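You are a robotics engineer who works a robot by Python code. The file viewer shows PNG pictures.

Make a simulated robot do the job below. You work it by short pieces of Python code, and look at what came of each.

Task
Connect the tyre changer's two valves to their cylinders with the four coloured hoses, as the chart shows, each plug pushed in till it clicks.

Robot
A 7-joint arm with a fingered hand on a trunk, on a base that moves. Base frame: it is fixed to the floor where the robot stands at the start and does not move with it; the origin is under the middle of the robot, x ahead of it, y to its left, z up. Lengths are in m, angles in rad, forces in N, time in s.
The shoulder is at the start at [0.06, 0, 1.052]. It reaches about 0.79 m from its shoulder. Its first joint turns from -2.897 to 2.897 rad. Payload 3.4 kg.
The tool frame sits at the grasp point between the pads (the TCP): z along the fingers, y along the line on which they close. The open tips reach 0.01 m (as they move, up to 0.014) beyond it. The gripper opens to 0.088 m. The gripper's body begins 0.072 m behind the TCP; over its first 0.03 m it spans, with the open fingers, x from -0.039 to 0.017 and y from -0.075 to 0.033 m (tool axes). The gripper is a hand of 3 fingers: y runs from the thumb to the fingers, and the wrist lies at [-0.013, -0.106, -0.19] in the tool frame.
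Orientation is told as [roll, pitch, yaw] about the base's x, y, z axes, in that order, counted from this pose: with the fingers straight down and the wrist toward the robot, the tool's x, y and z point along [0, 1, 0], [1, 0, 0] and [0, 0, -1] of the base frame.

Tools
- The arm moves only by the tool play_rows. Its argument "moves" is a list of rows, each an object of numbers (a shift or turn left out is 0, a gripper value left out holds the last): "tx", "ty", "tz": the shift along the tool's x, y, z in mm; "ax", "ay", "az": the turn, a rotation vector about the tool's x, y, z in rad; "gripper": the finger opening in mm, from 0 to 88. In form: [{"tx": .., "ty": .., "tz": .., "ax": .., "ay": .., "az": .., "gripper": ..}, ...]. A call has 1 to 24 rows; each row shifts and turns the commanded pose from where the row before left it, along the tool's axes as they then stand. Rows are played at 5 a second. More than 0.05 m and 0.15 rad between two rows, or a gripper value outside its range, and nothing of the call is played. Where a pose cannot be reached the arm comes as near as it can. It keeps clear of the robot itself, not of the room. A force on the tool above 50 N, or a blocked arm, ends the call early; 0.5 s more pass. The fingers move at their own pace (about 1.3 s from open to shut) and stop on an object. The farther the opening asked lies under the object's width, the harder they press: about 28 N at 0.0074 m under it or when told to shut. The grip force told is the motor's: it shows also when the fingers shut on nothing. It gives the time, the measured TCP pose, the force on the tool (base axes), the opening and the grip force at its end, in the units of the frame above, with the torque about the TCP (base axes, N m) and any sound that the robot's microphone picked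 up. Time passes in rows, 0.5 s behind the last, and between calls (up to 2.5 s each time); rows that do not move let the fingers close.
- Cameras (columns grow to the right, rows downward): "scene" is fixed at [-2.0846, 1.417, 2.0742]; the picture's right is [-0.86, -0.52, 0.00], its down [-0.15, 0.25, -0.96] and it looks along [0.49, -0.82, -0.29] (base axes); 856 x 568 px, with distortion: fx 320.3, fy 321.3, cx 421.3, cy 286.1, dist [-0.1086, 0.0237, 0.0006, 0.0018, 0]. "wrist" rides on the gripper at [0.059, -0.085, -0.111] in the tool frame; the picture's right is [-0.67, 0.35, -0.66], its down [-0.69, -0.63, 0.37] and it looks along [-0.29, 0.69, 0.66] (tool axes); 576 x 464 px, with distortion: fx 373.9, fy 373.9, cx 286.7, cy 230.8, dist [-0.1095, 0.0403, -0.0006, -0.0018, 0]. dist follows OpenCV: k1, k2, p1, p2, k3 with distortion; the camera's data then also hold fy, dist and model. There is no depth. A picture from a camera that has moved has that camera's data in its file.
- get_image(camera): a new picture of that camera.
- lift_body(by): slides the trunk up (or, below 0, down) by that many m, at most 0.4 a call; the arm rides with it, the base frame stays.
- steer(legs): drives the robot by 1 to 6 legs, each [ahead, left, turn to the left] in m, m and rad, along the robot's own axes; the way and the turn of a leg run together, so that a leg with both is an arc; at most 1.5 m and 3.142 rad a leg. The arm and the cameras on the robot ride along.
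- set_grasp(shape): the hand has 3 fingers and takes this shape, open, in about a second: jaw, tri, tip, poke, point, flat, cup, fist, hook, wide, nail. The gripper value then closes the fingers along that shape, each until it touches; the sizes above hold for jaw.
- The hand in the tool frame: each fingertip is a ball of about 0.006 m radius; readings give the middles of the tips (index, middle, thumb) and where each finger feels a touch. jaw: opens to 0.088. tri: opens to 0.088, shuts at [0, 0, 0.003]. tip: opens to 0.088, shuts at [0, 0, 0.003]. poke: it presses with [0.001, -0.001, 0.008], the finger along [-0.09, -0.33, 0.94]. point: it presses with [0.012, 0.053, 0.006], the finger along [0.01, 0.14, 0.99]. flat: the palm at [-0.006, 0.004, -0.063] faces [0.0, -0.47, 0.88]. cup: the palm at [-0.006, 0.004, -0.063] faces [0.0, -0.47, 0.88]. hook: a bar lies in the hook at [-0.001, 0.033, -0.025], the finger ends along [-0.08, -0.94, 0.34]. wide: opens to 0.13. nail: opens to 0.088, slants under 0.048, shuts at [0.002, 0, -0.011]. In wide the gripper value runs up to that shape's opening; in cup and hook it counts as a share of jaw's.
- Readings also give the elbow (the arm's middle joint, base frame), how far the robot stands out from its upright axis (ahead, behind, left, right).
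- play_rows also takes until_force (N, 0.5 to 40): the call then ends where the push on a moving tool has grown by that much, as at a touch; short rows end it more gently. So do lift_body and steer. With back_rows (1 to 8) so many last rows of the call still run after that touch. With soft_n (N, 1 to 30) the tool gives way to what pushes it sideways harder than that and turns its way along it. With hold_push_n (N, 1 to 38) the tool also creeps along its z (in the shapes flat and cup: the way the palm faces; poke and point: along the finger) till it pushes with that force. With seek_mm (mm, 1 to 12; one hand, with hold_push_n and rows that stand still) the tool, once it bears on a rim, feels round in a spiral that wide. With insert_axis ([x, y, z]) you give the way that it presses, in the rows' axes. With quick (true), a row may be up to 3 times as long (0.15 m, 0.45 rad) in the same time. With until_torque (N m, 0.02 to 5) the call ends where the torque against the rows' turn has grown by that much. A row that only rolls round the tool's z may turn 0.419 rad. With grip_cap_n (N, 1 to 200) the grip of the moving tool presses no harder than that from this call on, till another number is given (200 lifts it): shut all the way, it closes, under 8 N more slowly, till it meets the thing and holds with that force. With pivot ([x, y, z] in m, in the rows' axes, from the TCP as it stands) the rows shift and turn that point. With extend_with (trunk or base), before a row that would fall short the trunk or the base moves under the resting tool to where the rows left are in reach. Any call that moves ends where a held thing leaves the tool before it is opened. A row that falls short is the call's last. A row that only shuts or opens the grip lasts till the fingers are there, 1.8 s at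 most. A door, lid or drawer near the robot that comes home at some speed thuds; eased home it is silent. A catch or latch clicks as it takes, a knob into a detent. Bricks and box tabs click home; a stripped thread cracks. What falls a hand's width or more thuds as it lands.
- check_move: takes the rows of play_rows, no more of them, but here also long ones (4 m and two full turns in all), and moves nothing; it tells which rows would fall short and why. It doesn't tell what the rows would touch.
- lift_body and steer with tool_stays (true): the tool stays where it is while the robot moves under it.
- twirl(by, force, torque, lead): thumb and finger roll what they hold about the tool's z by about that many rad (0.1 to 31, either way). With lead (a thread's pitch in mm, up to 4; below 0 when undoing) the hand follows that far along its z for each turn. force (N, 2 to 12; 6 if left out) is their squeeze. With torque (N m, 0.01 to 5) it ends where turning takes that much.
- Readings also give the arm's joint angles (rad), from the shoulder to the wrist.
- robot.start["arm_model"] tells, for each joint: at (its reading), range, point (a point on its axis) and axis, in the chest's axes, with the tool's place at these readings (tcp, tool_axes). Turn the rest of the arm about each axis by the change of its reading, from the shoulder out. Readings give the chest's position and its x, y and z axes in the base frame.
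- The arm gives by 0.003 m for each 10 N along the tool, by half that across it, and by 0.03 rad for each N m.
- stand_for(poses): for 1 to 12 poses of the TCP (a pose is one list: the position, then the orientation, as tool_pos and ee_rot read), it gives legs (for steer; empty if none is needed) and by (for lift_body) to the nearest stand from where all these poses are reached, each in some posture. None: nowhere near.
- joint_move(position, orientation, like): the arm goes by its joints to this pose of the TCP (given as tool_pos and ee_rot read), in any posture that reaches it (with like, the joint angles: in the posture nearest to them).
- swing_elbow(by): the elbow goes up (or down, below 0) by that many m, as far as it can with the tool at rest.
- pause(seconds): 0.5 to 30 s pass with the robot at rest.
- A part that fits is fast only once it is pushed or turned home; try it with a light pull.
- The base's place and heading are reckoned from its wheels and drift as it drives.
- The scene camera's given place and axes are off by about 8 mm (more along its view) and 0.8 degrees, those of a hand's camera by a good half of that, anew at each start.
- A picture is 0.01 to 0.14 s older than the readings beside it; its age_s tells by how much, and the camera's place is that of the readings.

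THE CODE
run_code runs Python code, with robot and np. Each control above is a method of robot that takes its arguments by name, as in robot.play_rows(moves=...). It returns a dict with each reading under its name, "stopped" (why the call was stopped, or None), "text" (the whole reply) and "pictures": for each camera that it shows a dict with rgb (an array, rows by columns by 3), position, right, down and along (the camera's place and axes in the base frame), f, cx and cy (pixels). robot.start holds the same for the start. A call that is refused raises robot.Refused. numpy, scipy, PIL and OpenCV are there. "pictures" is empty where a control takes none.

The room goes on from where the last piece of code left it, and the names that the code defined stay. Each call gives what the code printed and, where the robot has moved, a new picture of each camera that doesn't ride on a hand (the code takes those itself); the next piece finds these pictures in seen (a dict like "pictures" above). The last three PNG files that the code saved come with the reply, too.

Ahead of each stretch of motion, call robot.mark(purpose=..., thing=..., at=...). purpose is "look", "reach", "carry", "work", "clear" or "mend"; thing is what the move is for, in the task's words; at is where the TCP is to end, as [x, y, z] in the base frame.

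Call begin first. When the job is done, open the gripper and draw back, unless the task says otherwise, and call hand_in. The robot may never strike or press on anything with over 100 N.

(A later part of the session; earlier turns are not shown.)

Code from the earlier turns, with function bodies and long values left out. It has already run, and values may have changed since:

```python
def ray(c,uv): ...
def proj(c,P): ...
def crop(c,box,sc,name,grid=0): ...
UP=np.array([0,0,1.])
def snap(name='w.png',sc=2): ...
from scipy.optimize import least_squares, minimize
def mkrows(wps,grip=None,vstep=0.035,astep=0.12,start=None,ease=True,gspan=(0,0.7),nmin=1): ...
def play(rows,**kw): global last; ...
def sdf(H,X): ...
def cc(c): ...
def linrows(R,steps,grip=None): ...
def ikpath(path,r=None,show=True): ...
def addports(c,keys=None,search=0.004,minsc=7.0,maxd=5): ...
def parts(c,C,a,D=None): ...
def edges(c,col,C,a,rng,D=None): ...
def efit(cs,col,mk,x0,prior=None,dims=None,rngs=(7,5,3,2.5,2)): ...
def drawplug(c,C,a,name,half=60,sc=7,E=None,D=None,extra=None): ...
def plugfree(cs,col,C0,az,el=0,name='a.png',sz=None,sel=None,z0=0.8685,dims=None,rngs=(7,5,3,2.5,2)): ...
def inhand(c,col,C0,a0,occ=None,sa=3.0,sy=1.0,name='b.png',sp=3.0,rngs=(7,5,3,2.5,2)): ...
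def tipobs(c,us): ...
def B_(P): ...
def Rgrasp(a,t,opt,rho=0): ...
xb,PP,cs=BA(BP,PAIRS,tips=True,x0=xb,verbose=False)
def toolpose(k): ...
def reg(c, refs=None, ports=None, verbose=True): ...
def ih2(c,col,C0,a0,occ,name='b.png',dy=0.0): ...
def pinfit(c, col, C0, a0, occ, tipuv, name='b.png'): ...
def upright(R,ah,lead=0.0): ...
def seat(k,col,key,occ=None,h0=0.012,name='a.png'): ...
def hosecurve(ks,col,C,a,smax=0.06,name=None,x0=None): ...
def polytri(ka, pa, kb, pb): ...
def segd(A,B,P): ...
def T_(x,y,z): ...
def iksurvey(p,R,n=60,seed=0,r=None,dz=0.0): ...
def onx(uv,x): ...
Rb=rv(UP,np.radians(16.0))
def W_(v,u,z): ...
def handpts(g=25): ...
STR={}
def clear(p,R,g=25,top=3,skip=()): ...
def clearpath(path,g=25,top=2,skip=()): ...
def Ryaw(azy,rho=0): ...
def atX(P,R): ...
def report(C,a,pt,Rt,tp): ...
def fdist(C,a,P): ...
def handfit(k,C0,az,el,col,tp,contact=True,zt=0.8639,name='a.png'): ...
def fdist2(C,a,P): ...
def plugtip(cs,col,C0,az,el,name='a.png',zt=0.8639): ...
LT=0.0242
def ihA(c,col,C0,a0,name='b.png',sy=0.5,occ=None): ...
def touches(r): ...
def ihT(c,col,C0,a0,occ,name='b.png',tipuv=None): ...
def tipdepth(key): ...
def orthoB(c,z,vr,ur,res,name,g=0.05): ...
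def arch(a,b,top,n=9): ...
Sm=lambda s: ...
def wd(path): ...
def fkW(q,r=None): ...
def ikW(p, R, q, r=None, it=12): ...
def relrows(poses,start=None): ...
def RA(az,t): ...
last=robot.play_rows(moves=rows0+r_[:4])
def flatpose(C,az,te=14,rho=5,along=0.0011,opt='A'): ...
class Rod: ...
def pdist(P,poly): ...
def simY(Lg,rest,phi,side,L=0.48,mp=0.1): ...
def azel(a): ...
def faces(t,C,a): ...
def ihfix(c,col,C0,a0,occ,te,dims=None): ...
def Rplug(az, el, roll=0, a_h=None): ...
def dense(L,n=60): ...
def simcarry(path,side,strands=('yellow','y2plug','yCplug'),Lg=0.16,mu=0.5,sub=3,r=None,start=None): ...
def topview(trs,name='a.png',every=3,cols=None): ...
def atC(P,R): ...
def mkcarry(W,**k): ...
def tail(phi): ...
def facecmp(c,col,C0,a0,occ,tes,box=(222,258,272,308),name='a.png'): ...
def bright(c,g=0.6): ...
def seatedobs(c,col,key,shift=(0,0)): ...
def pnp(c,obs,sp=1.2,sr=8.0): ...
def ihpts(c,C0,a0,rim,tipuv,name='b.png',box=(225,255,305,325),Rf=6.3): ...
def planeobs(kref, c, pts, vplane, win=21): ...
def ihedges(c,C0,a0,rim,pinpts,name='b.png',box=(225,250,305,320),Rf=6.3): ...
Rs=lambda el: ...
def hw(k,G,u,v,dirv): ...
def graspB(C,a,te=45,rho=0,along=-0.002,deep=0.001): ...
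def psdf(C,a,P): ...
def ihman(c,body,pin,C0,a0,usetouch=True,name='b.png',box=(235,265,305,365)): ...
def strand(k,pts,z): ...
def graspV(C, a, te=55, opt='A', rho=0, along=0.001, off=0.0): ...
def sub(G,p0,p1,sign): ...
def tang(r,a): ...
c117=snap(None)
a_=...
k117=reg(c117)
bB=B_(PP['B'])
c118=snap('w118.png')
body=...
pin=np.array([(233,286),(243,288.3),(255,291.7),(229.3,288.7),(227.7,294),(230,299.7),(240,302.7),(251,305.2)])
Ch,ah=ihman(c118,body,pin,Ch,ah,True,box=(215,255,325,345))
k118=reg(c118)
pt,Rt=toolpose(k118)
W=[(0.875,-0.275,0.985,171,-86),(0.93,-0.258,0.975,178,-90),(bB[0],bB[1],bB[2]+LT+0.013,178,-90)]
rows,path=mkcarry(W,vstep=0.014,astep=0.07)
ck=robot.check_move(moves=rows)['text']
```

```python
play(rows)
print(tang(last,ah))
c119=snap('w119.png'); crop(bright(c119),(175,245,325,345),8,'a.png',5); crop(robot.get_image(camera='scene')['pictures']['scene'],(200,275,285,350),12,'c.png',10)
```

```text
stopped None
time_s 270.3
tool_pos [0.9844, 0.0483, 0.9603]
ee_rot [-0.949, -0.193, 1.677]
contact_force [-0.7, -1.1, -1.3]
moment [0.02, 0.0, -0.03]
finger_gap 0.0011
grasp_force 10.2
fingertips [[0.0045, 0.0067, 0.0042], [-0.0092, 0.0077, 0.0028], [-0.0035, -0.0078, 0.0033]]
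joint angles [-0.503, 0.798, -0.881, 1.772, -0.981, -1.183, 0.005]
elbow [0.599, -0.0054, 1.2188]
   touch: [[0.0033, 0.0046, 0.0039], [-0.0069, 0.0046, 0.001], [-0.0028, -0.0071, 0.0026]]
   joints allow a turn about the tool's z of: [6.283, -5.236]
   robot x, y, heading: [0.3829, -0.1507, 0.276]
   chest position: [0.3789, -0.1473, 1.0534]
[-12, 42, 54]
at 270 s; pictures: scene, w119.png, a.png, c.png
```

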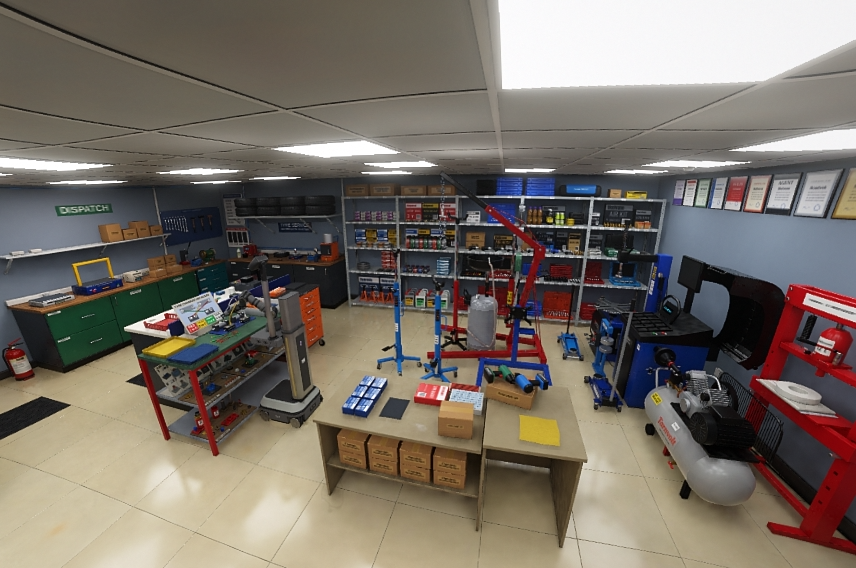

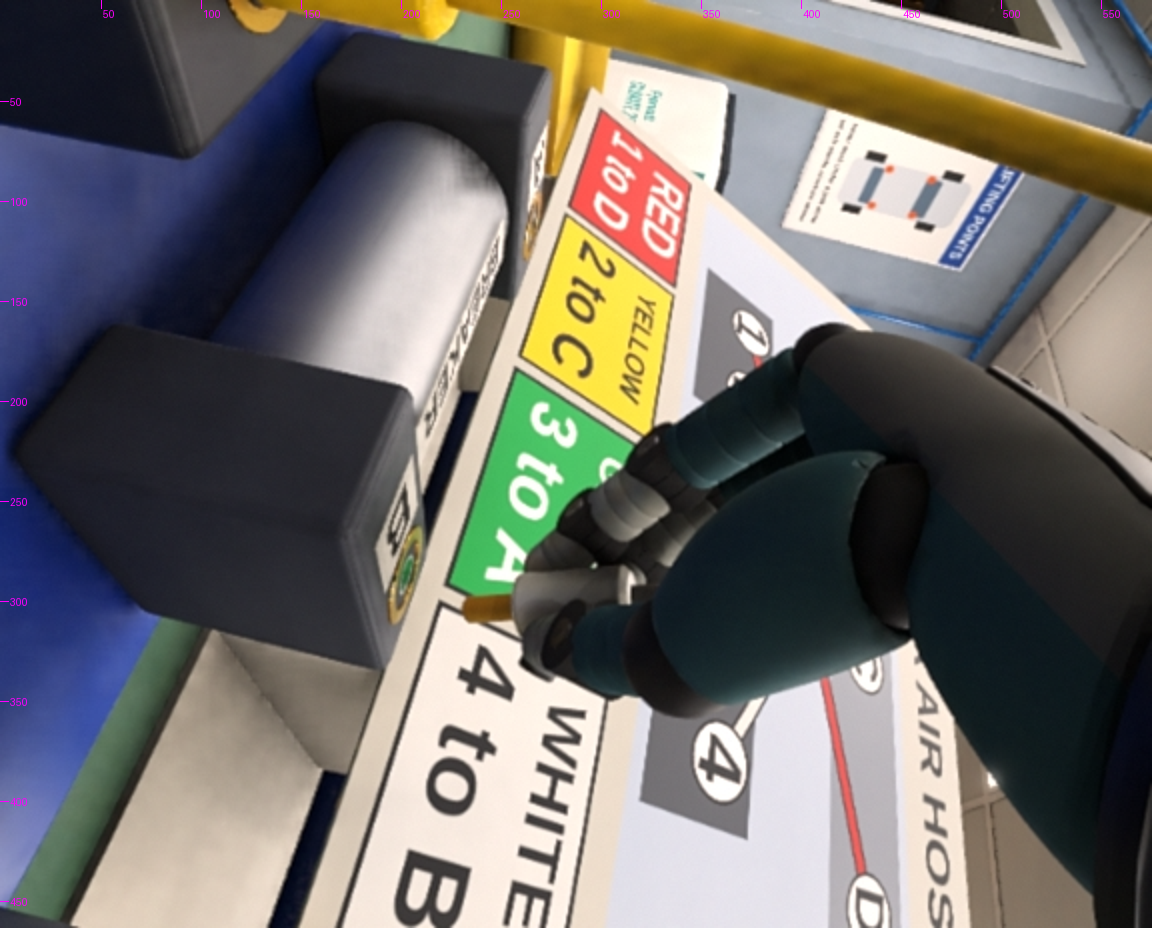

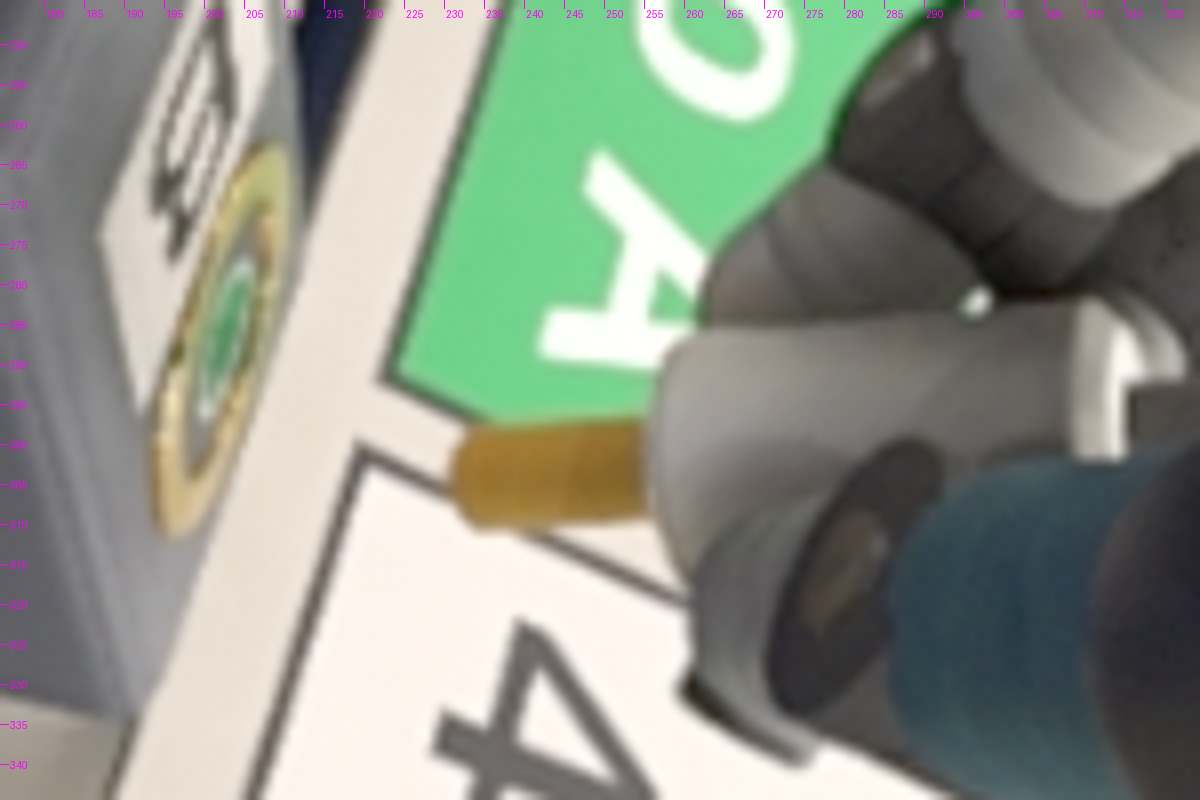

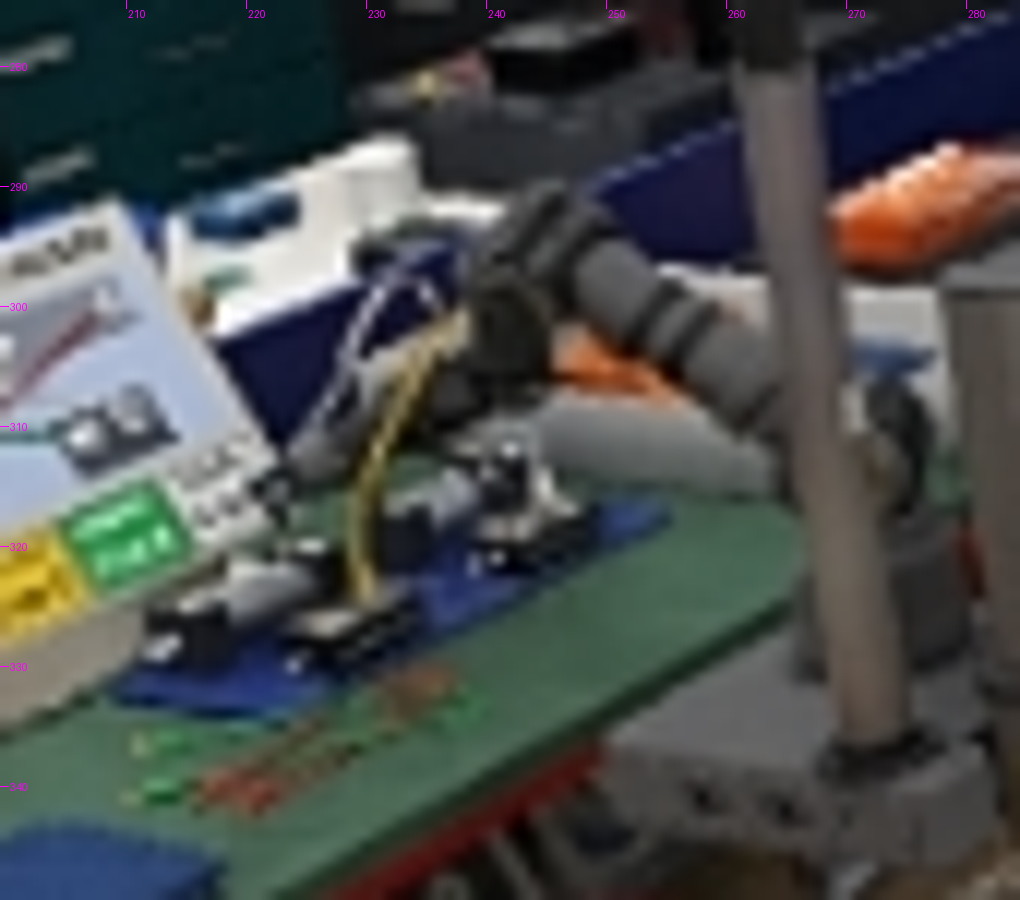

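```python
crop(bright(c119),(215,265,335,345),10,'a.png',5)
body=np.array([(262,285.6),(258.8,287),(256.3,291),(255.2,296),(255.8,304),(257.5,310),(259.6,314),(270,285),(282,284),(294,283),(304,282.3),(311.5,281.8),(315.5,285),(317.3,290)])
pin=np.array([(235,297.5),(243,297),(253,296.4),(231.7,299.7),(230.6,304),(232.5,309.3),(238,310.3),(246,309.8),(254,309.3)])
for ut in (False,True):
    C_,a_=ihman(c119,body,pin,Ch,np.array([0.55,-0.15,0.82]),ut,box=(215,265,335,345)); report(C_,a_,np.zeros(3),np.eye(3),np.array(last['fingertips']))
addports(c119,['B','A'],maxd=12); k119=reg(c119); pt,Rt=toolpose(k119)
print('tip rel port',(B_(pt+Rt@(C_+LT*a_))-bB)*1e3,azel(Rt@a_))
```

```text
C [-1.8  0.4 -2.6] a [ 0.5   -0.252  0.828] te 58.9 tip [10.3 -5.7 17.4] res [0.9 1.  1.1] rms 1.09 sd [0.2 0.4 0.5 0.6 0.6]
 tool C [-1.8  0.4 -2.6] a [ 0.5   -0.252  0.828] t_eff 58.9
   index along 7.2 dist 8.6 deep -1.8
   middle along -1.0 dist 11.7 deep 8.9
   thumb along 6.1 dist 8.2 deep 4.4
C [-1.9  0.6 -2.4] a [ 0.502 -0.255  0.827] te 58.7 tip [10.3 -5.6 17.6] res [-0.6  1.1  1.1] rms 1.08 sd [0.2 0.3 0.4 0.6 0.6]
 tool C [-1.9  0.6 -2.4] a [ 0.502 -0.255  0.827] t_eff 58.7
   index along 7.1 dist 8.5 deep -1.9
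   middle along -1.2 dist 11.4 deep 8.7
   thumb along 6.0 dist 8.3 deep 4.2
B [202.5 286.9] [ 3.5 -2.6] 9.0 7.7 True
A [265.9 112.8] [ 1.9 -0.2] 8.43 7.8 True
reg [ 0.2 -0.7 -0.9 -2.8  1.4 -1. ] [107, 104, 59, 79] 2 tool [0.9848 0.047  0.9587] read [0.9844 0.0483 0.9603]
tip rel port [ 7.9 -0.3 12.9] (-22, -67)
at 270 s; pictures: a.png, b.png
```

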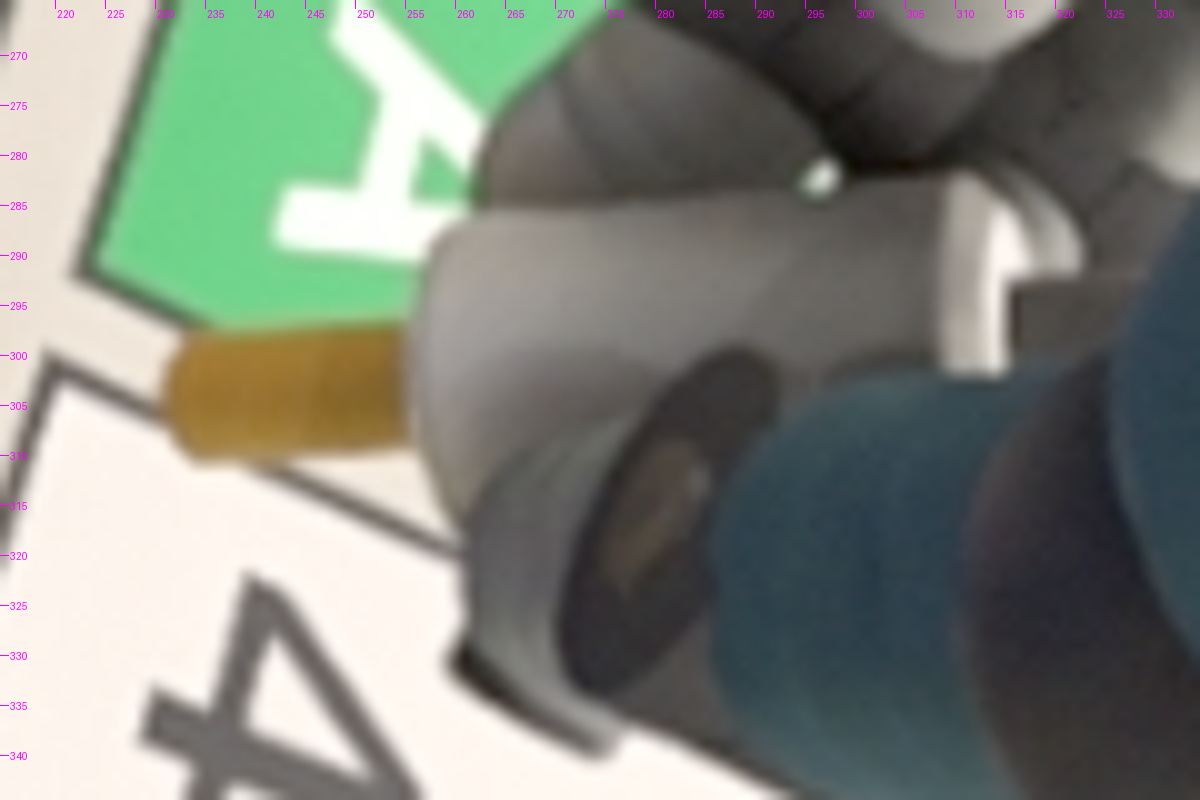

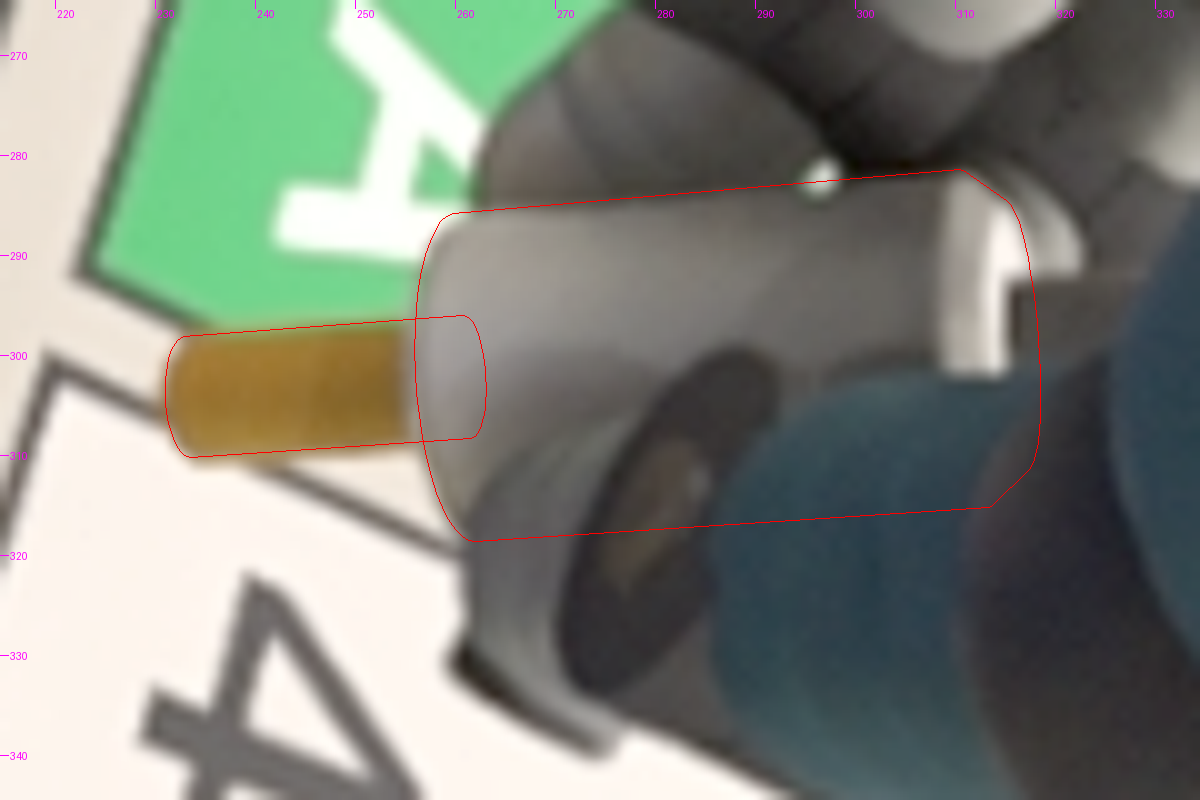

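```python
Ch,ah=C_,a_
Rn=upright(Rt,ah); pn=PP['B']+UP*0.007-Rn@(Ch+LT*ah)
rows=mkrows([(pn,Rn)],start=(pt,Rt),vstep=0.005,astep=0.06); print(len(rows),clear(pn,Rn,6),clear(pn-UP*0.02,Rn,6)); ikpath([(pn,Rn)]); wd([(pn,Rn)])
ck=robot.check_move(moves=rows)['text']; print(ck)
if ck.startswith('every'): play(rows,until_force=4)
print(tang(last,ah))
c120=snap('w120.png'); crop(bright(c120),(195,255,335,345),9,'a.png',5); crop(robot.get_image(camera='scene')['pictures']['scene'],(200,275,285,350),12,'c.png',10)
```

```text
9 [(np.float64(17.4), 'cylAB', 'thumb'), (np.float64(33.4), 'yellow', 'wrist'), (np.float64(42.2), 'chart', 'middle')] [(np.float64(-2.6), 'cylAB', 'thumb'), (np.float64(38.0), 'yellow', 'wrist'), (np.float64(42.2), 'chart', 'middle')]
[-0.34  0.83 -0.8   1.5  -1.35 -1.2   0.59] 0.0 0.0 elbow [ 0.62 -0.03  1.21] wrist [ 0.9  -0.1   1.09]
wrist-shoulder [0.465]
every row is in reach
fingertips at the last pose, as now bent (base frame): [[0.981, 0.054, 0.953], [0.992, 0.053, 0.961], [0.988, 0.038, 0.954]]
stopped None
time_s 272.7
tool_pos [0.9835, 0.0438, 0.9558]
ee_rot [-0.548, -0.253, 1.588]
contact_force [-0.4, 0.0, 0.1]
moment [0.0, 0.0, -0.01]
finger_gap 0.0012
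grasp_force 10.1
fingertips [[0.0051, 0.0074, 0.004], [-0.0091, 0.0073, 0.003], [-0.0035, -0.0078, 0.0033]]
joint angles [-0.391, 0.857, -0.88, 1.51, -1.312, -1.244, 0.6]
elbow [0.6204, -0.0215, 1.2097]
   touch: [[0.0036, 0.0064, 0.0043], [-0.0069, 0.0044, 0.0015], [-0.0019, -0.0076, 0.0028]]
   joints allow a turn about the tool's z of: [4.363, -4.538]
   robot x, y, heading: [0.3829, -0.1507, 0.276]
   chest position: [0.379, -0.1473, 1.0534]
[-55, 43, 83]
at 273 s; pictures: scene, w120.png, a.png, c.png
```

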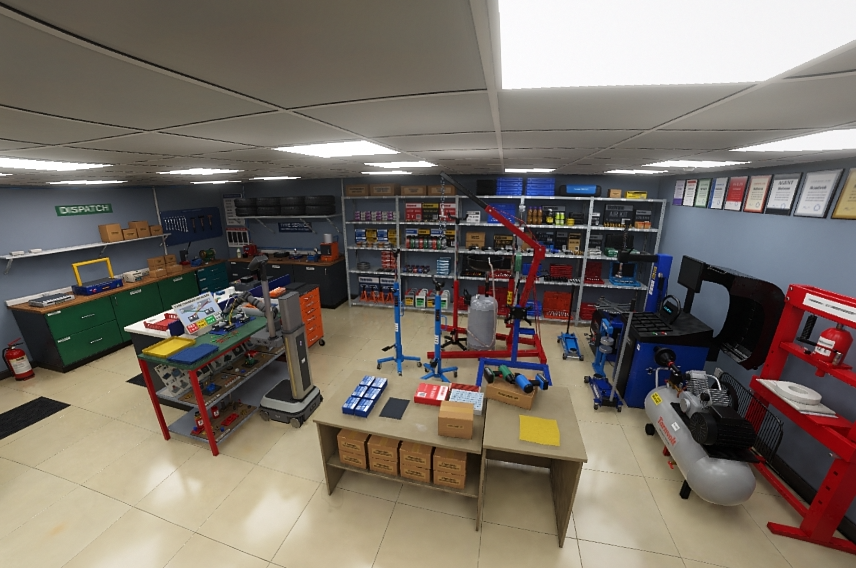

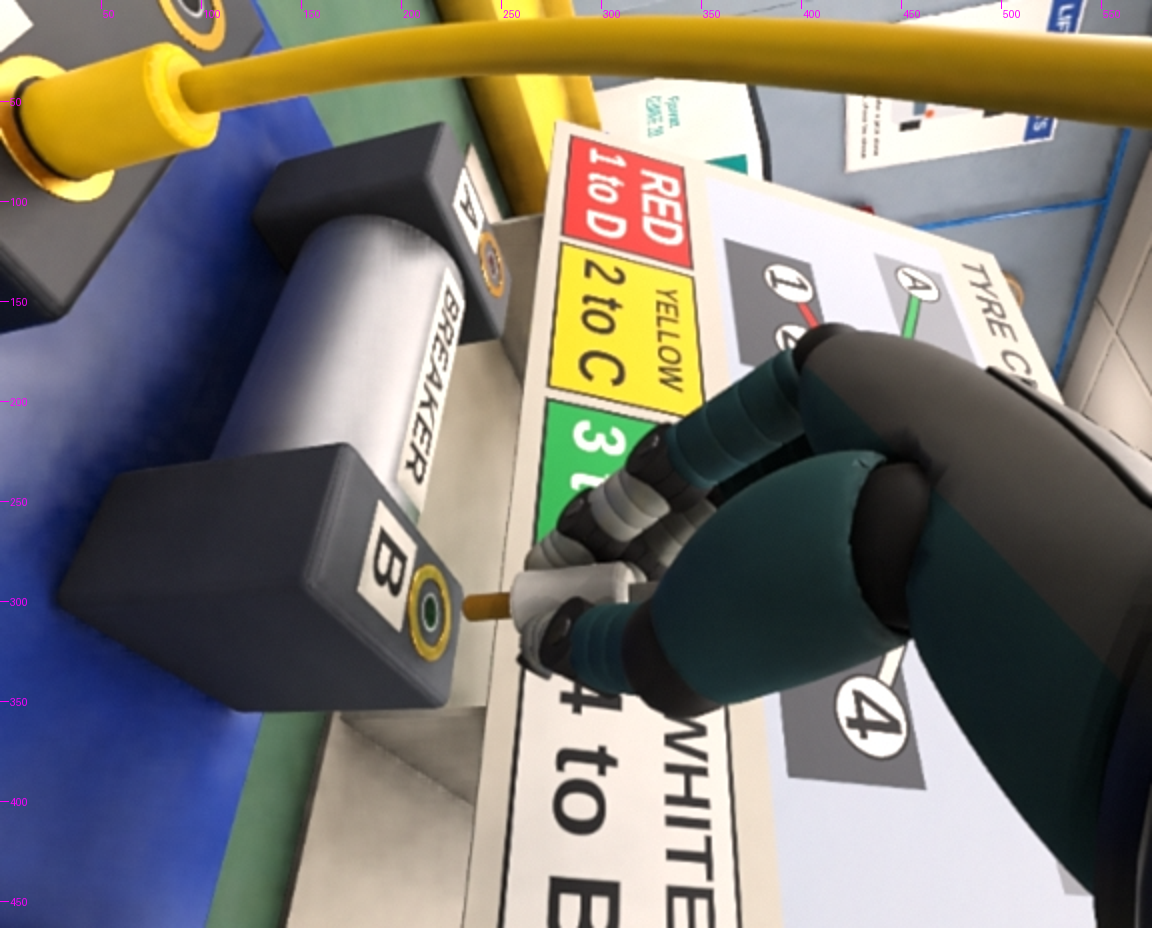

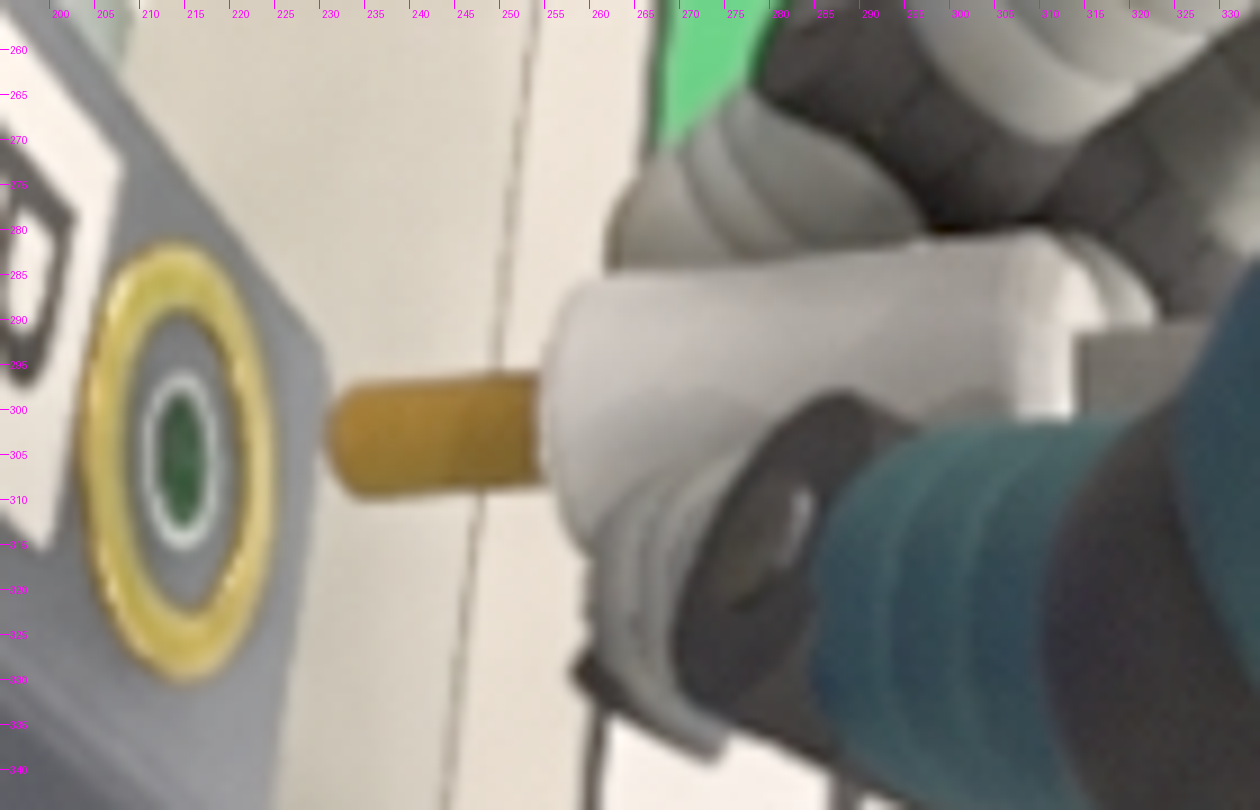

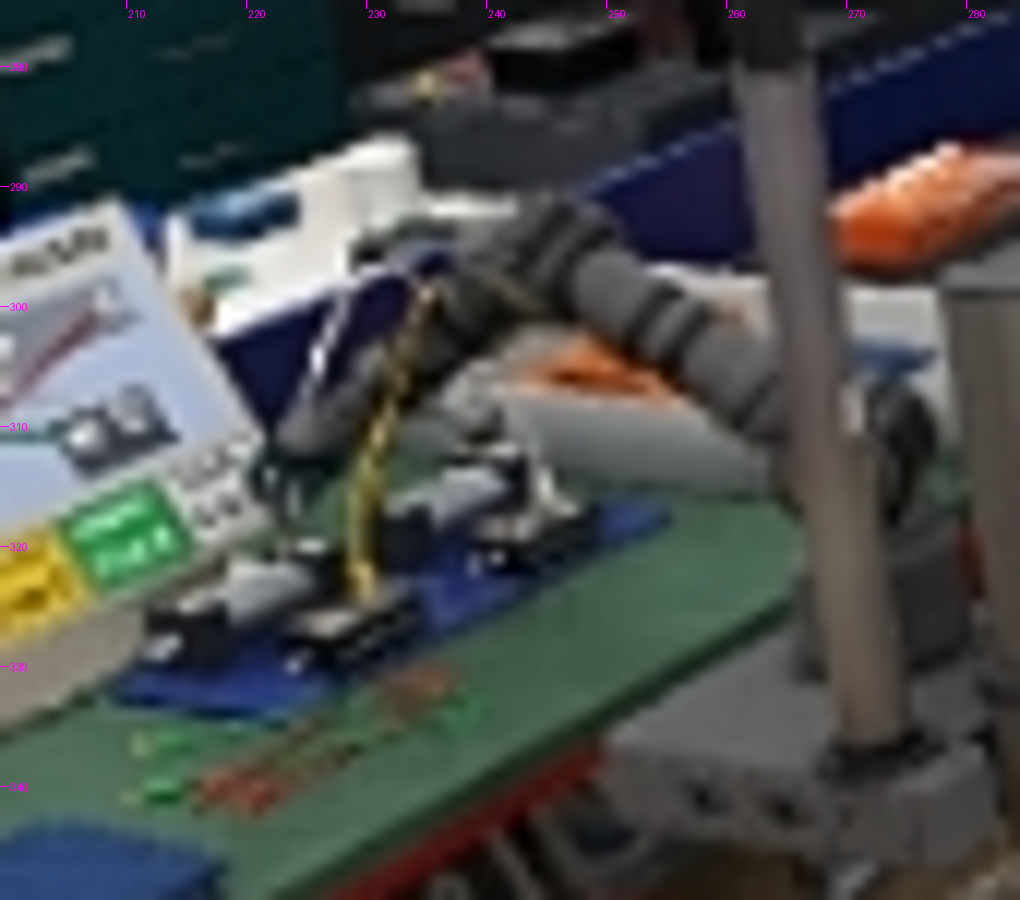

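```python
body=np.array([(261.5,284.8),(258,286.5),(255.6,290.5),(254.4,296),(254.8,304),(256.6,310.5),(259.3,315),(270,284.3),(282,283),(294,281.7),(304,280.8),(310.5,280.4),(315,283.8),(317.2,289)])
pin=np.array([(235.5,297.2),(243,296.6),(253,295.9),(232,299),(230.6,303.3),(232.5,308.6),(238,310.1),(246,309.4),(254,308.7)])
addports(c120,['B','A','p1'],maxd=12); k120=reg(c120); pt,Rt=toolpose(k120)
for ut in (False,True):
    C_,a_=ihman(c120,body,pin,Ch,ah,ut,box=(215,265,335,345)); report(C_,a_,np.zeros(3),np.eye(3),np.array(last['fingertips']))
    print('tip rel port',(B_(pt+Rt@(C_+LT*a_))-bB)*1e3,azel(Rt@a_))
print(proj(k120,PP['B']),B_(ray(k120,np.array([230.,304.]))))
```

```text
B [214.8 305.5] [ 3.8 -1.8] 9.09 9.5 True
A [245.6 131.8] [2.4 0.1] 8.96 8.5 True
reg [-0.4 -0.4 -1.4 -1.9  0.2 -0.6] [142, 51, 57, 105] 2 tool [0.9842 0.0441 0.9565] read [0.9835 0.0438 0.9558]
C [-0.9 -0.1 -3.4] a [ 0.462 -0.224  0.858] te 61.7 tip [10.3 -5.5 17.4] res [1.2 1.  0.9] rms 0.85 sd [0.2 0.4 0.5 0.6 0.6]
 tool C [-0.9 -0.1 -3.4] a [ 0.462 -0.224  0.858] t_eff 61.7
   index along 7.4 dist 9.6 deep -1.7
   middle along 0.1 dist 12.8 deep 10.0
   thumb along 6.3 dist 8.5 deep 5.3
tip rel port [-1.2  0.1  9.1] (12, -87)
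C [-1.4  0.7 -2.4] a [ 0.466 -0.234  0.853] te 61.4 tip [ 9.9 -5.  18.2] res [1.5 1.7 1.7] rms 1.04 sd [0.2 0.3 0.4 0.6 0.6]
 tool C [-1.4  0.7 -2.4] a [ 0.466 -0.234  0.853] t_eff 61.4
   index along 6.9 dist 8.9 deep -2.5
   middle along -0.5 dist 11.5 deep 9.1
   thumb along 5.9 dist 8.7 deep 4.5
tip rel port [-0.3  0.6  8.7] (4, -87)
[214.99498672 306.55859912] [ 0.821   0.4234 -0.3829]
at 273 s; pictures: b.png
```

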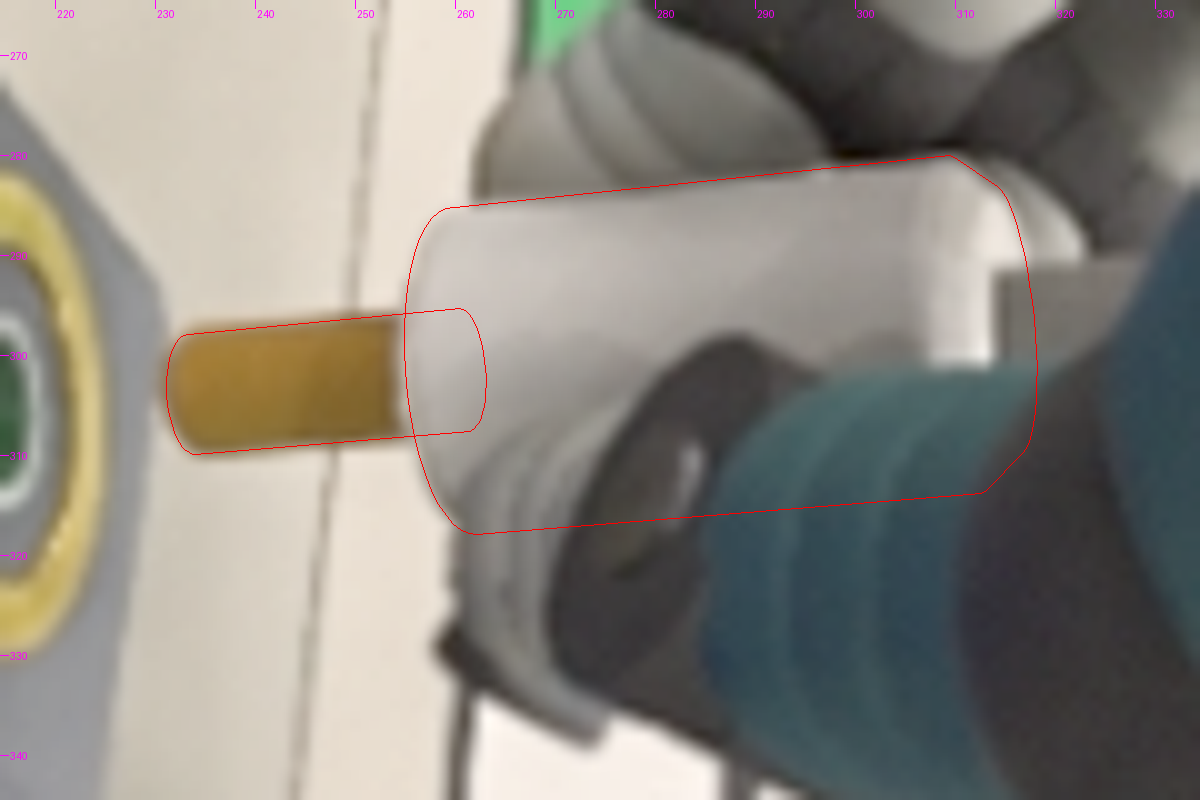

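```python
Ch,ah=C_,a_
Rn=upright(Rt,ah); tipW=pt+Rt@(Ch+LT*ah); pn=tipW+W_(0.0002,-0.0001,-0.005)-Rn@(Ch+LT*ah)
robot.mark(purpose='work',thing="white hose plug into port B",at=[float(x) for x in pn-UP*0.017])
rows=mkrows([(pn,Rn)],start=(pt,Rt),vstep=0.003,astep=0.06)+linrows(Rn,[W_(0,0,-0.002)]*6)
play(rows,until_force=4); print('depth',tipdepth('B'))
c121=snap(None); crop(bright(c121),(195,255,335,345),9,'a.png',5)
```

```text
stopped stopped in row 10: the force on the tool changed by as much as was asked; the commanded pose now lies on the row's line, as far along as the tool got
time_s 275.4
tool_pos [0.9837, 0.0451, 0.9422]
ee_rot [-0.498, -0.24, 1.577]
contact_force [-2.9, 0.0, -3.4]
moment [-0.03, 0.08, 0.0]
finger_gap 0.0004
grasp_force 14.7
fingertips [[0.0072, 0.0079, 0.0058], [-0.0092, 0.0041, 0.0016], [-0.0041, -0.0051, 0.0008]]
joint angles [-0.372, 0.894, -0.866, 1.471, -1.335, -1.246, 0.648]
elbow [0.6274, -0.0192, 1.1993]
   touch: [[0.006, 0.0072, 0.004], [-0.0064, 0.0051, -0.0012], [-0.0028, -0.0038, 0.0019]]
   joints allow a turn about the tool's z of: [4.189, -1.396]
   robot x, y, heading: [0.3829, -0.1507, 0.276]
   chest position: [0.3788, -0.1472, 1.0532]
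   stopped in row 10: the force on the tool changed by as much as was asked; the commanded pose now lies on the row's line, as far along as the tool got
depth 5.7
at 275 s; pictures: scene, a.png
```

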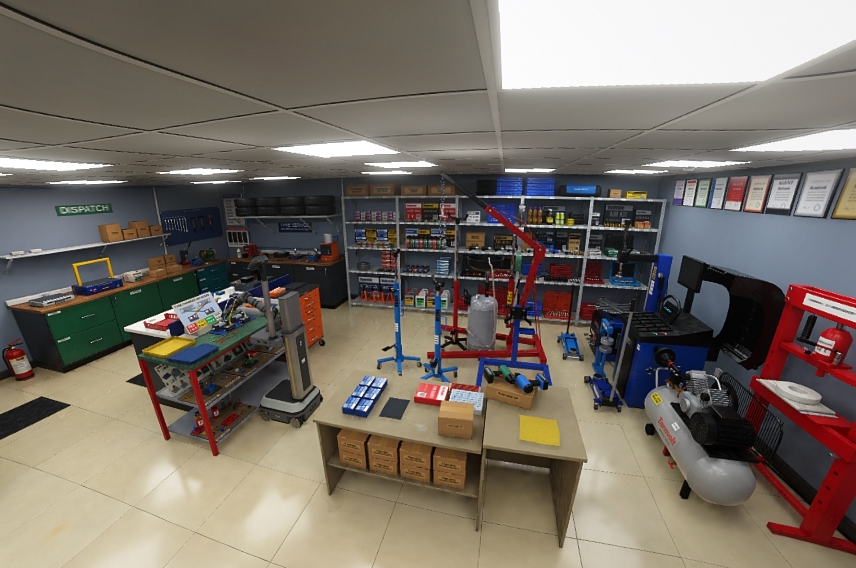

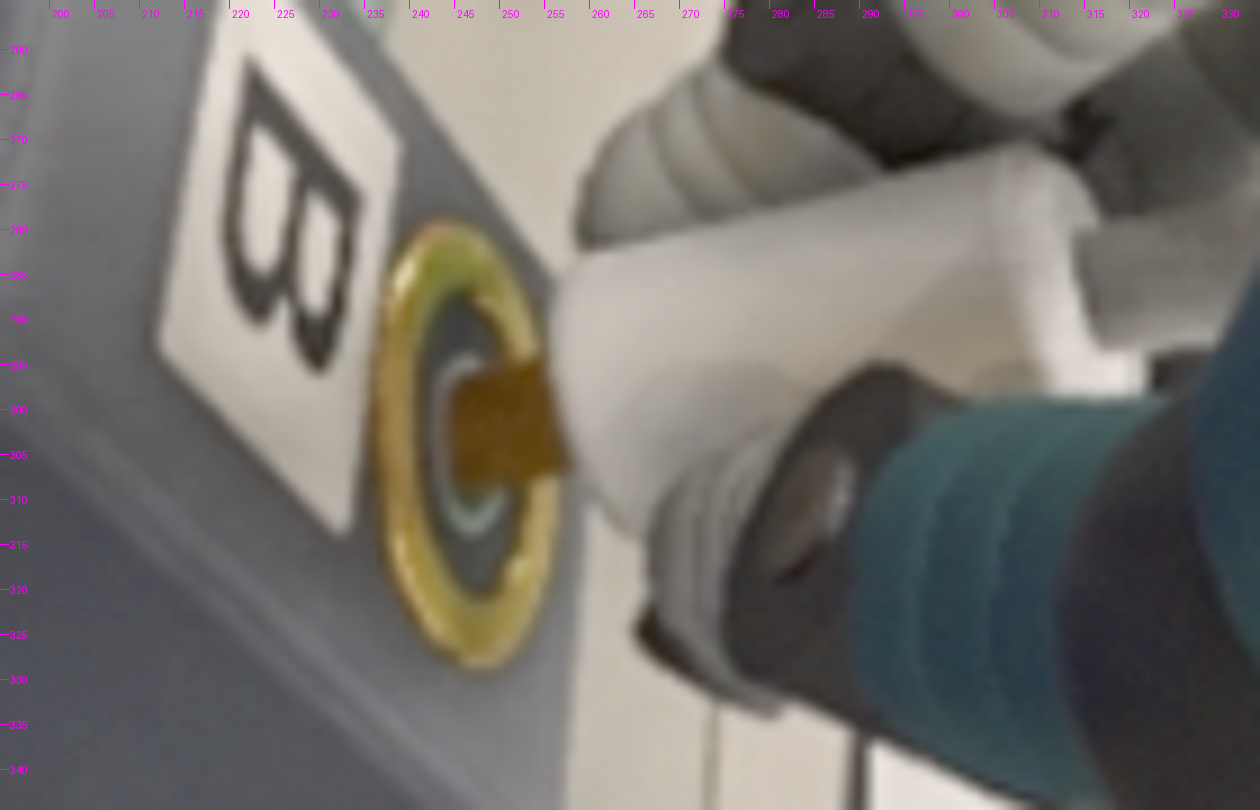

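```python
addports(c121,['B','A'],maxd=12); k121=reg(c121); pt,Rt=toolpose(k121)
body=np.array([(259,282.5),(256.8,285),(255.5,290),(256,298),(258,305),(261,311),(264.5,314.3),(270,279.8),(282,276.8),(294,273.8),(304,271.2),(308.5,270.4),(313.5,273.3),(316.3,278)])
pin=np.array([(247,295.4),(253,294),(250,308.3),(256,306.8)])
C_,a_=ihman(c121,body,pin,Ch,np.array([0.35,-0.3,0.88]),False,box=(215,255,335,345)); report(C_,a_,np.zeros(3),np.eye(3),np.array(last['fingertips']))
print('tip rel port',(B_(pt+Rt@(C_+LT*a_))-bB)*1e3,azel(Rt@a_))
# the same with the pin's axis held through the hole
def seatman(k,key,body,pin,x0=(5,0,0)):
    def mk(x):
        a=np.array([np.radians(x[1]),np.radians(x[2]),-1]); a=Rb@a/np.linalg.norm(a); return PP[key]+W_(x[3],x[4],0)*1e-3+(x[0]*1e-3-LT)*a,a
    def res(x):
        hb,hp=parts(k,*mk(x)); return np.r_[sdf(hb,body)/0.4,sdf(hp,pin)/0.4 if len(pin) else [],x[3:]/0.4]
    o=least_squares(res,np.r_[x0,0,0],jac=lambda x:np.array([(res(x+0.03*e)-res(x-0.03*e))/0.06 for e in np.eye(5)]).T); C,a=mk(o.x)
    print('depth, tilt v, tilt u',o.x.round(1),np.sqrt(np.mean(o.fun**2)).round(2)); return C,a
Cw,aw=seatman(k121,'B',body,pin); report(Cw,aw,pt,Rt,np.array(last['fingertips']))
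print([((B_(pt+Rt@np.array(t))-bB)*1e3).round(1) for t in last['fingertips']])
```

```text
B [246.6 303.7] [ 5.5 -5.4] 9.28 7.8 False
A [268.  128.2] [ 3.6 -1.9] 9.01 7.9 True
reg [ 0.1 -1.6 -2.  -2.7  0.7 -1.4] [368, 204, 105, 107] 1 tool [0.9845 0.0442 0.942 ] read [0.9837 0.0451 0.9422]
C [ 0.7  1.9 -4.5] a [ 0.356 -0.299  0.885] te 68.1 tip [ 9.3 -5.3 16.9] res [1.2 1.4 1.1] rms 0.63 sd [0.3 0.5 0.6 1.8 1.6]
 tool C [ 0.7  1.9 -4.5] a [ 0.356 -0.299  0.885] t_eff 68.1
   index along 9.7 dist 9.5 deep -2.1
   middle along 1.3 dist 11.8 deep 10.9
   thumb along 5.1 dist 8.6 deep 6.1
tip rel port [-1.4 -0.1 -4.5] (-47, -83)
depth, tilt v, tilt u [ 4.7  6.9 -4.6 -0.7  0.8] 0.89
 tool C [ 0.5  2.3 -4.1] a [ 0.334 -0.276  0.901] t_eff 69.7
   index along 9.6 dist 9.1 deep -2.7
   middle along 1.4 dist 11.3 deep 10.7
   thumb along 4.9 dist 8.7 deep 5.8
[array([-1.9, 10.7,  9.1]), array([ 8.3,  1.2, 19.4]), array([ 1.3, -5.7, 15.5])]
at 275 s; pictures: b.png
```

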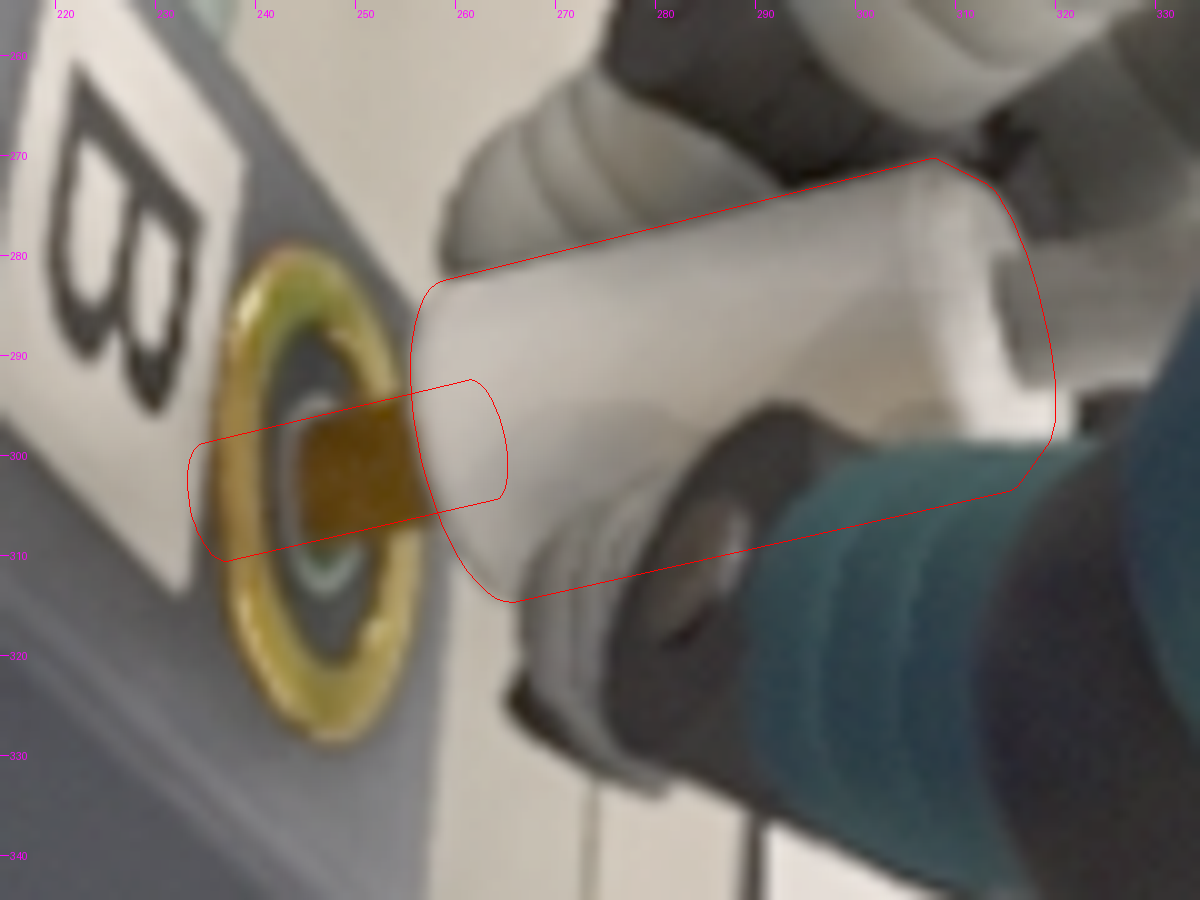

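```python
steps=[W_(0.0012,-0.001,-0.0005),W_(0.0008,-0.0006,-0.001)]+[W_(0,0,-0.0015)]*5
play(linrows(Rt,steps)+[{},{}],until_force=14)
c122=snap(None); crop(bright(c122),(195,255,335,345),9,'a.png',5)
```

```text
stopped None
time_s 277.5
tool_pos [0.9861, 0.0437, 0.9394]
ee_rot [-0.503, -0.242, 1.58]
contact_force [-1.3, 1.3, 8.5]
moment [0.02, 0.02, 0.02]
finger_gap 0.0
grasp_force 15.1
fingertips [[0.0047, 0.0085, 0.0053], [-0.0092, 0.0032, 0.0013], [-0.0025, -0.0053, 0.0028]]
joint angles [-0.356, 0.911, -0.857, 1.454, -1.323, -1.246, 0.639]
elbow [0.6287, -0.0238, 1.1945]
   mean force: [-0.35, 1.1, 9.12]
   touch: [[0.0042, 0.0067, 0.0031], [-0.005, 0.0029, -0.0006], [-0.0021, -0.0033, 0.0021]]
   joints allow a turn about the tool's z of: [4.189, -1.396]
   robot x, y, heading: [0.3829, -0.1507, 0.276]
   chest position: [0.3772, -0.1457, 1.053]
at 278 s; pictures: scene, a.png
```

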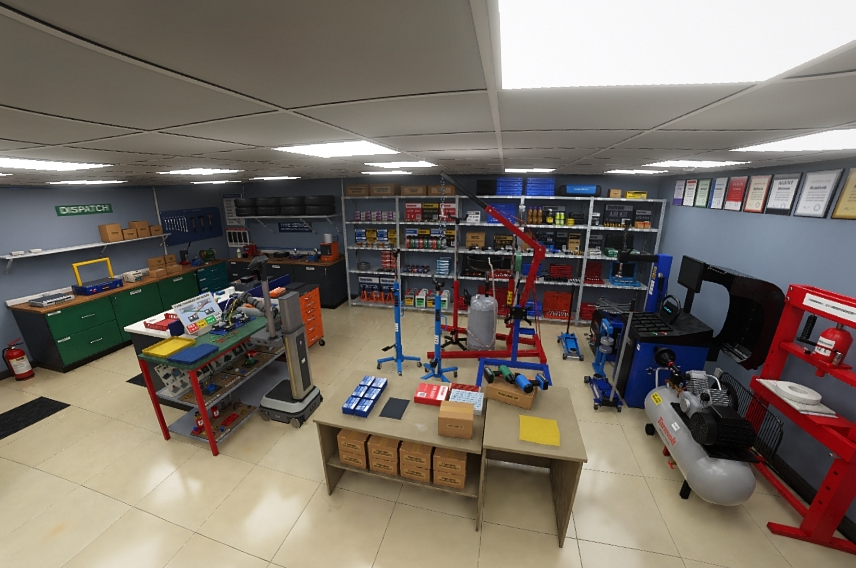

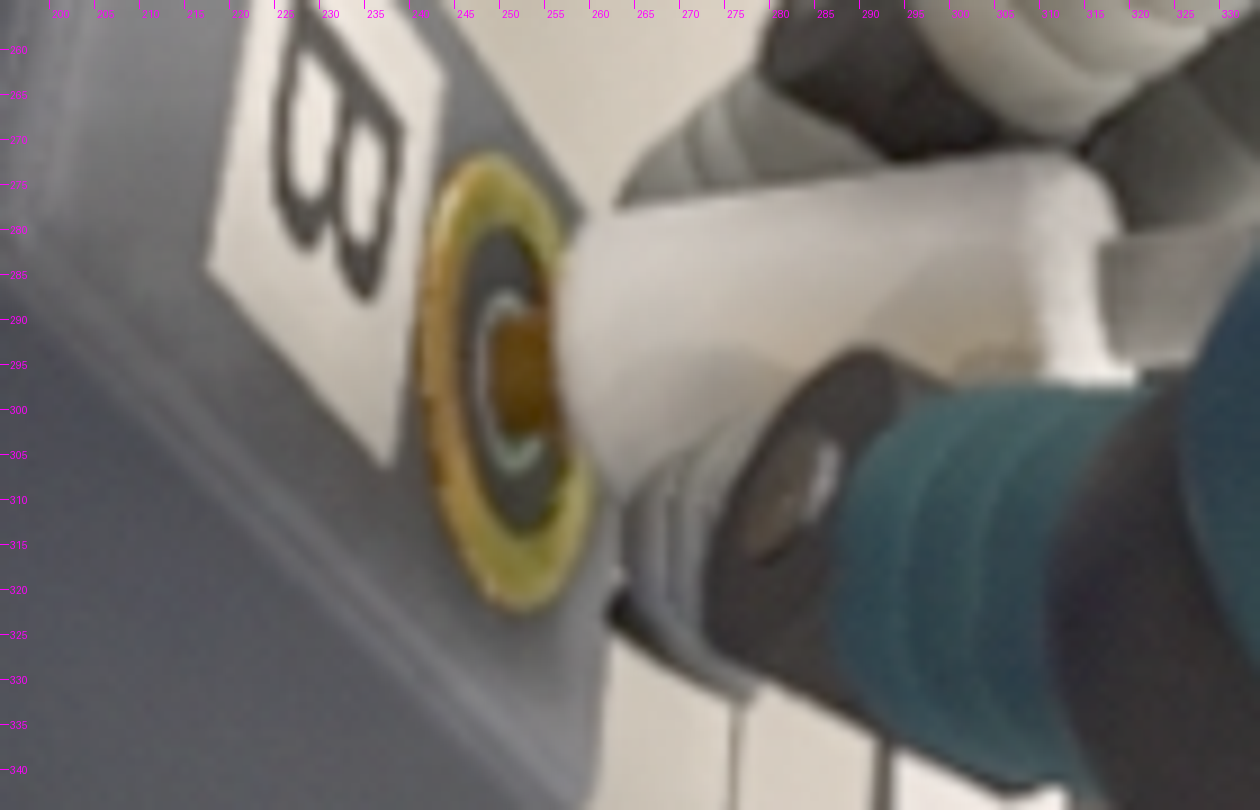

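```python
play(linrows(Rt,[W_(0,0,-0.0015)]*4)+[{},{}],until_force=12,grip_cap_n=22)
c123=snap(None); crop(bright(c123),(195,255,335,345),9,'a.png',5)
```

```text
stopped stopped in row 5: the force on the tool changed by as much as was asked; the commanded pose now lies on the row's line, as far along as the tool got
time_s 279.1
tool_pos [0.9922, 0.0474, 0.9378]
ee_rot [-0.509, -0.251, 1.579]
contact_force [6.3, 4.8, 2.0]
moment [0.14, 0.02, 0.0]
finger_gap 0.0
grasp_force 21.6
fingertips [[0.0047, 0.0053, 0.0037], [-0.0093, 0.0046, 0.0021], [-0.0029, -0.0004, -0.0001]]
joint angles [-0.346, 0.922, -0.845, 1.436, -1.311, -1.241, 0.635]
elbow [0.6335, -0.0197, 1.1923]
   touch: [[0.006, 0.0033, 0.0017], -, [-0.0017, -0.0016, -0.0046]]
   joints allow a turn about the tool's z of: [4.189, -1.396]
   robot x, y, heading: [0.3829, -0.1507, 0.276]
   chest position: [0.3798, -0.1474, 1.0538]
   stopped in row 5: the force on the tool changed by as much as was asked; the commanded pose now lies on the row's line, as far along as the tool got
at 279 s; pictures: scene, a.png
```

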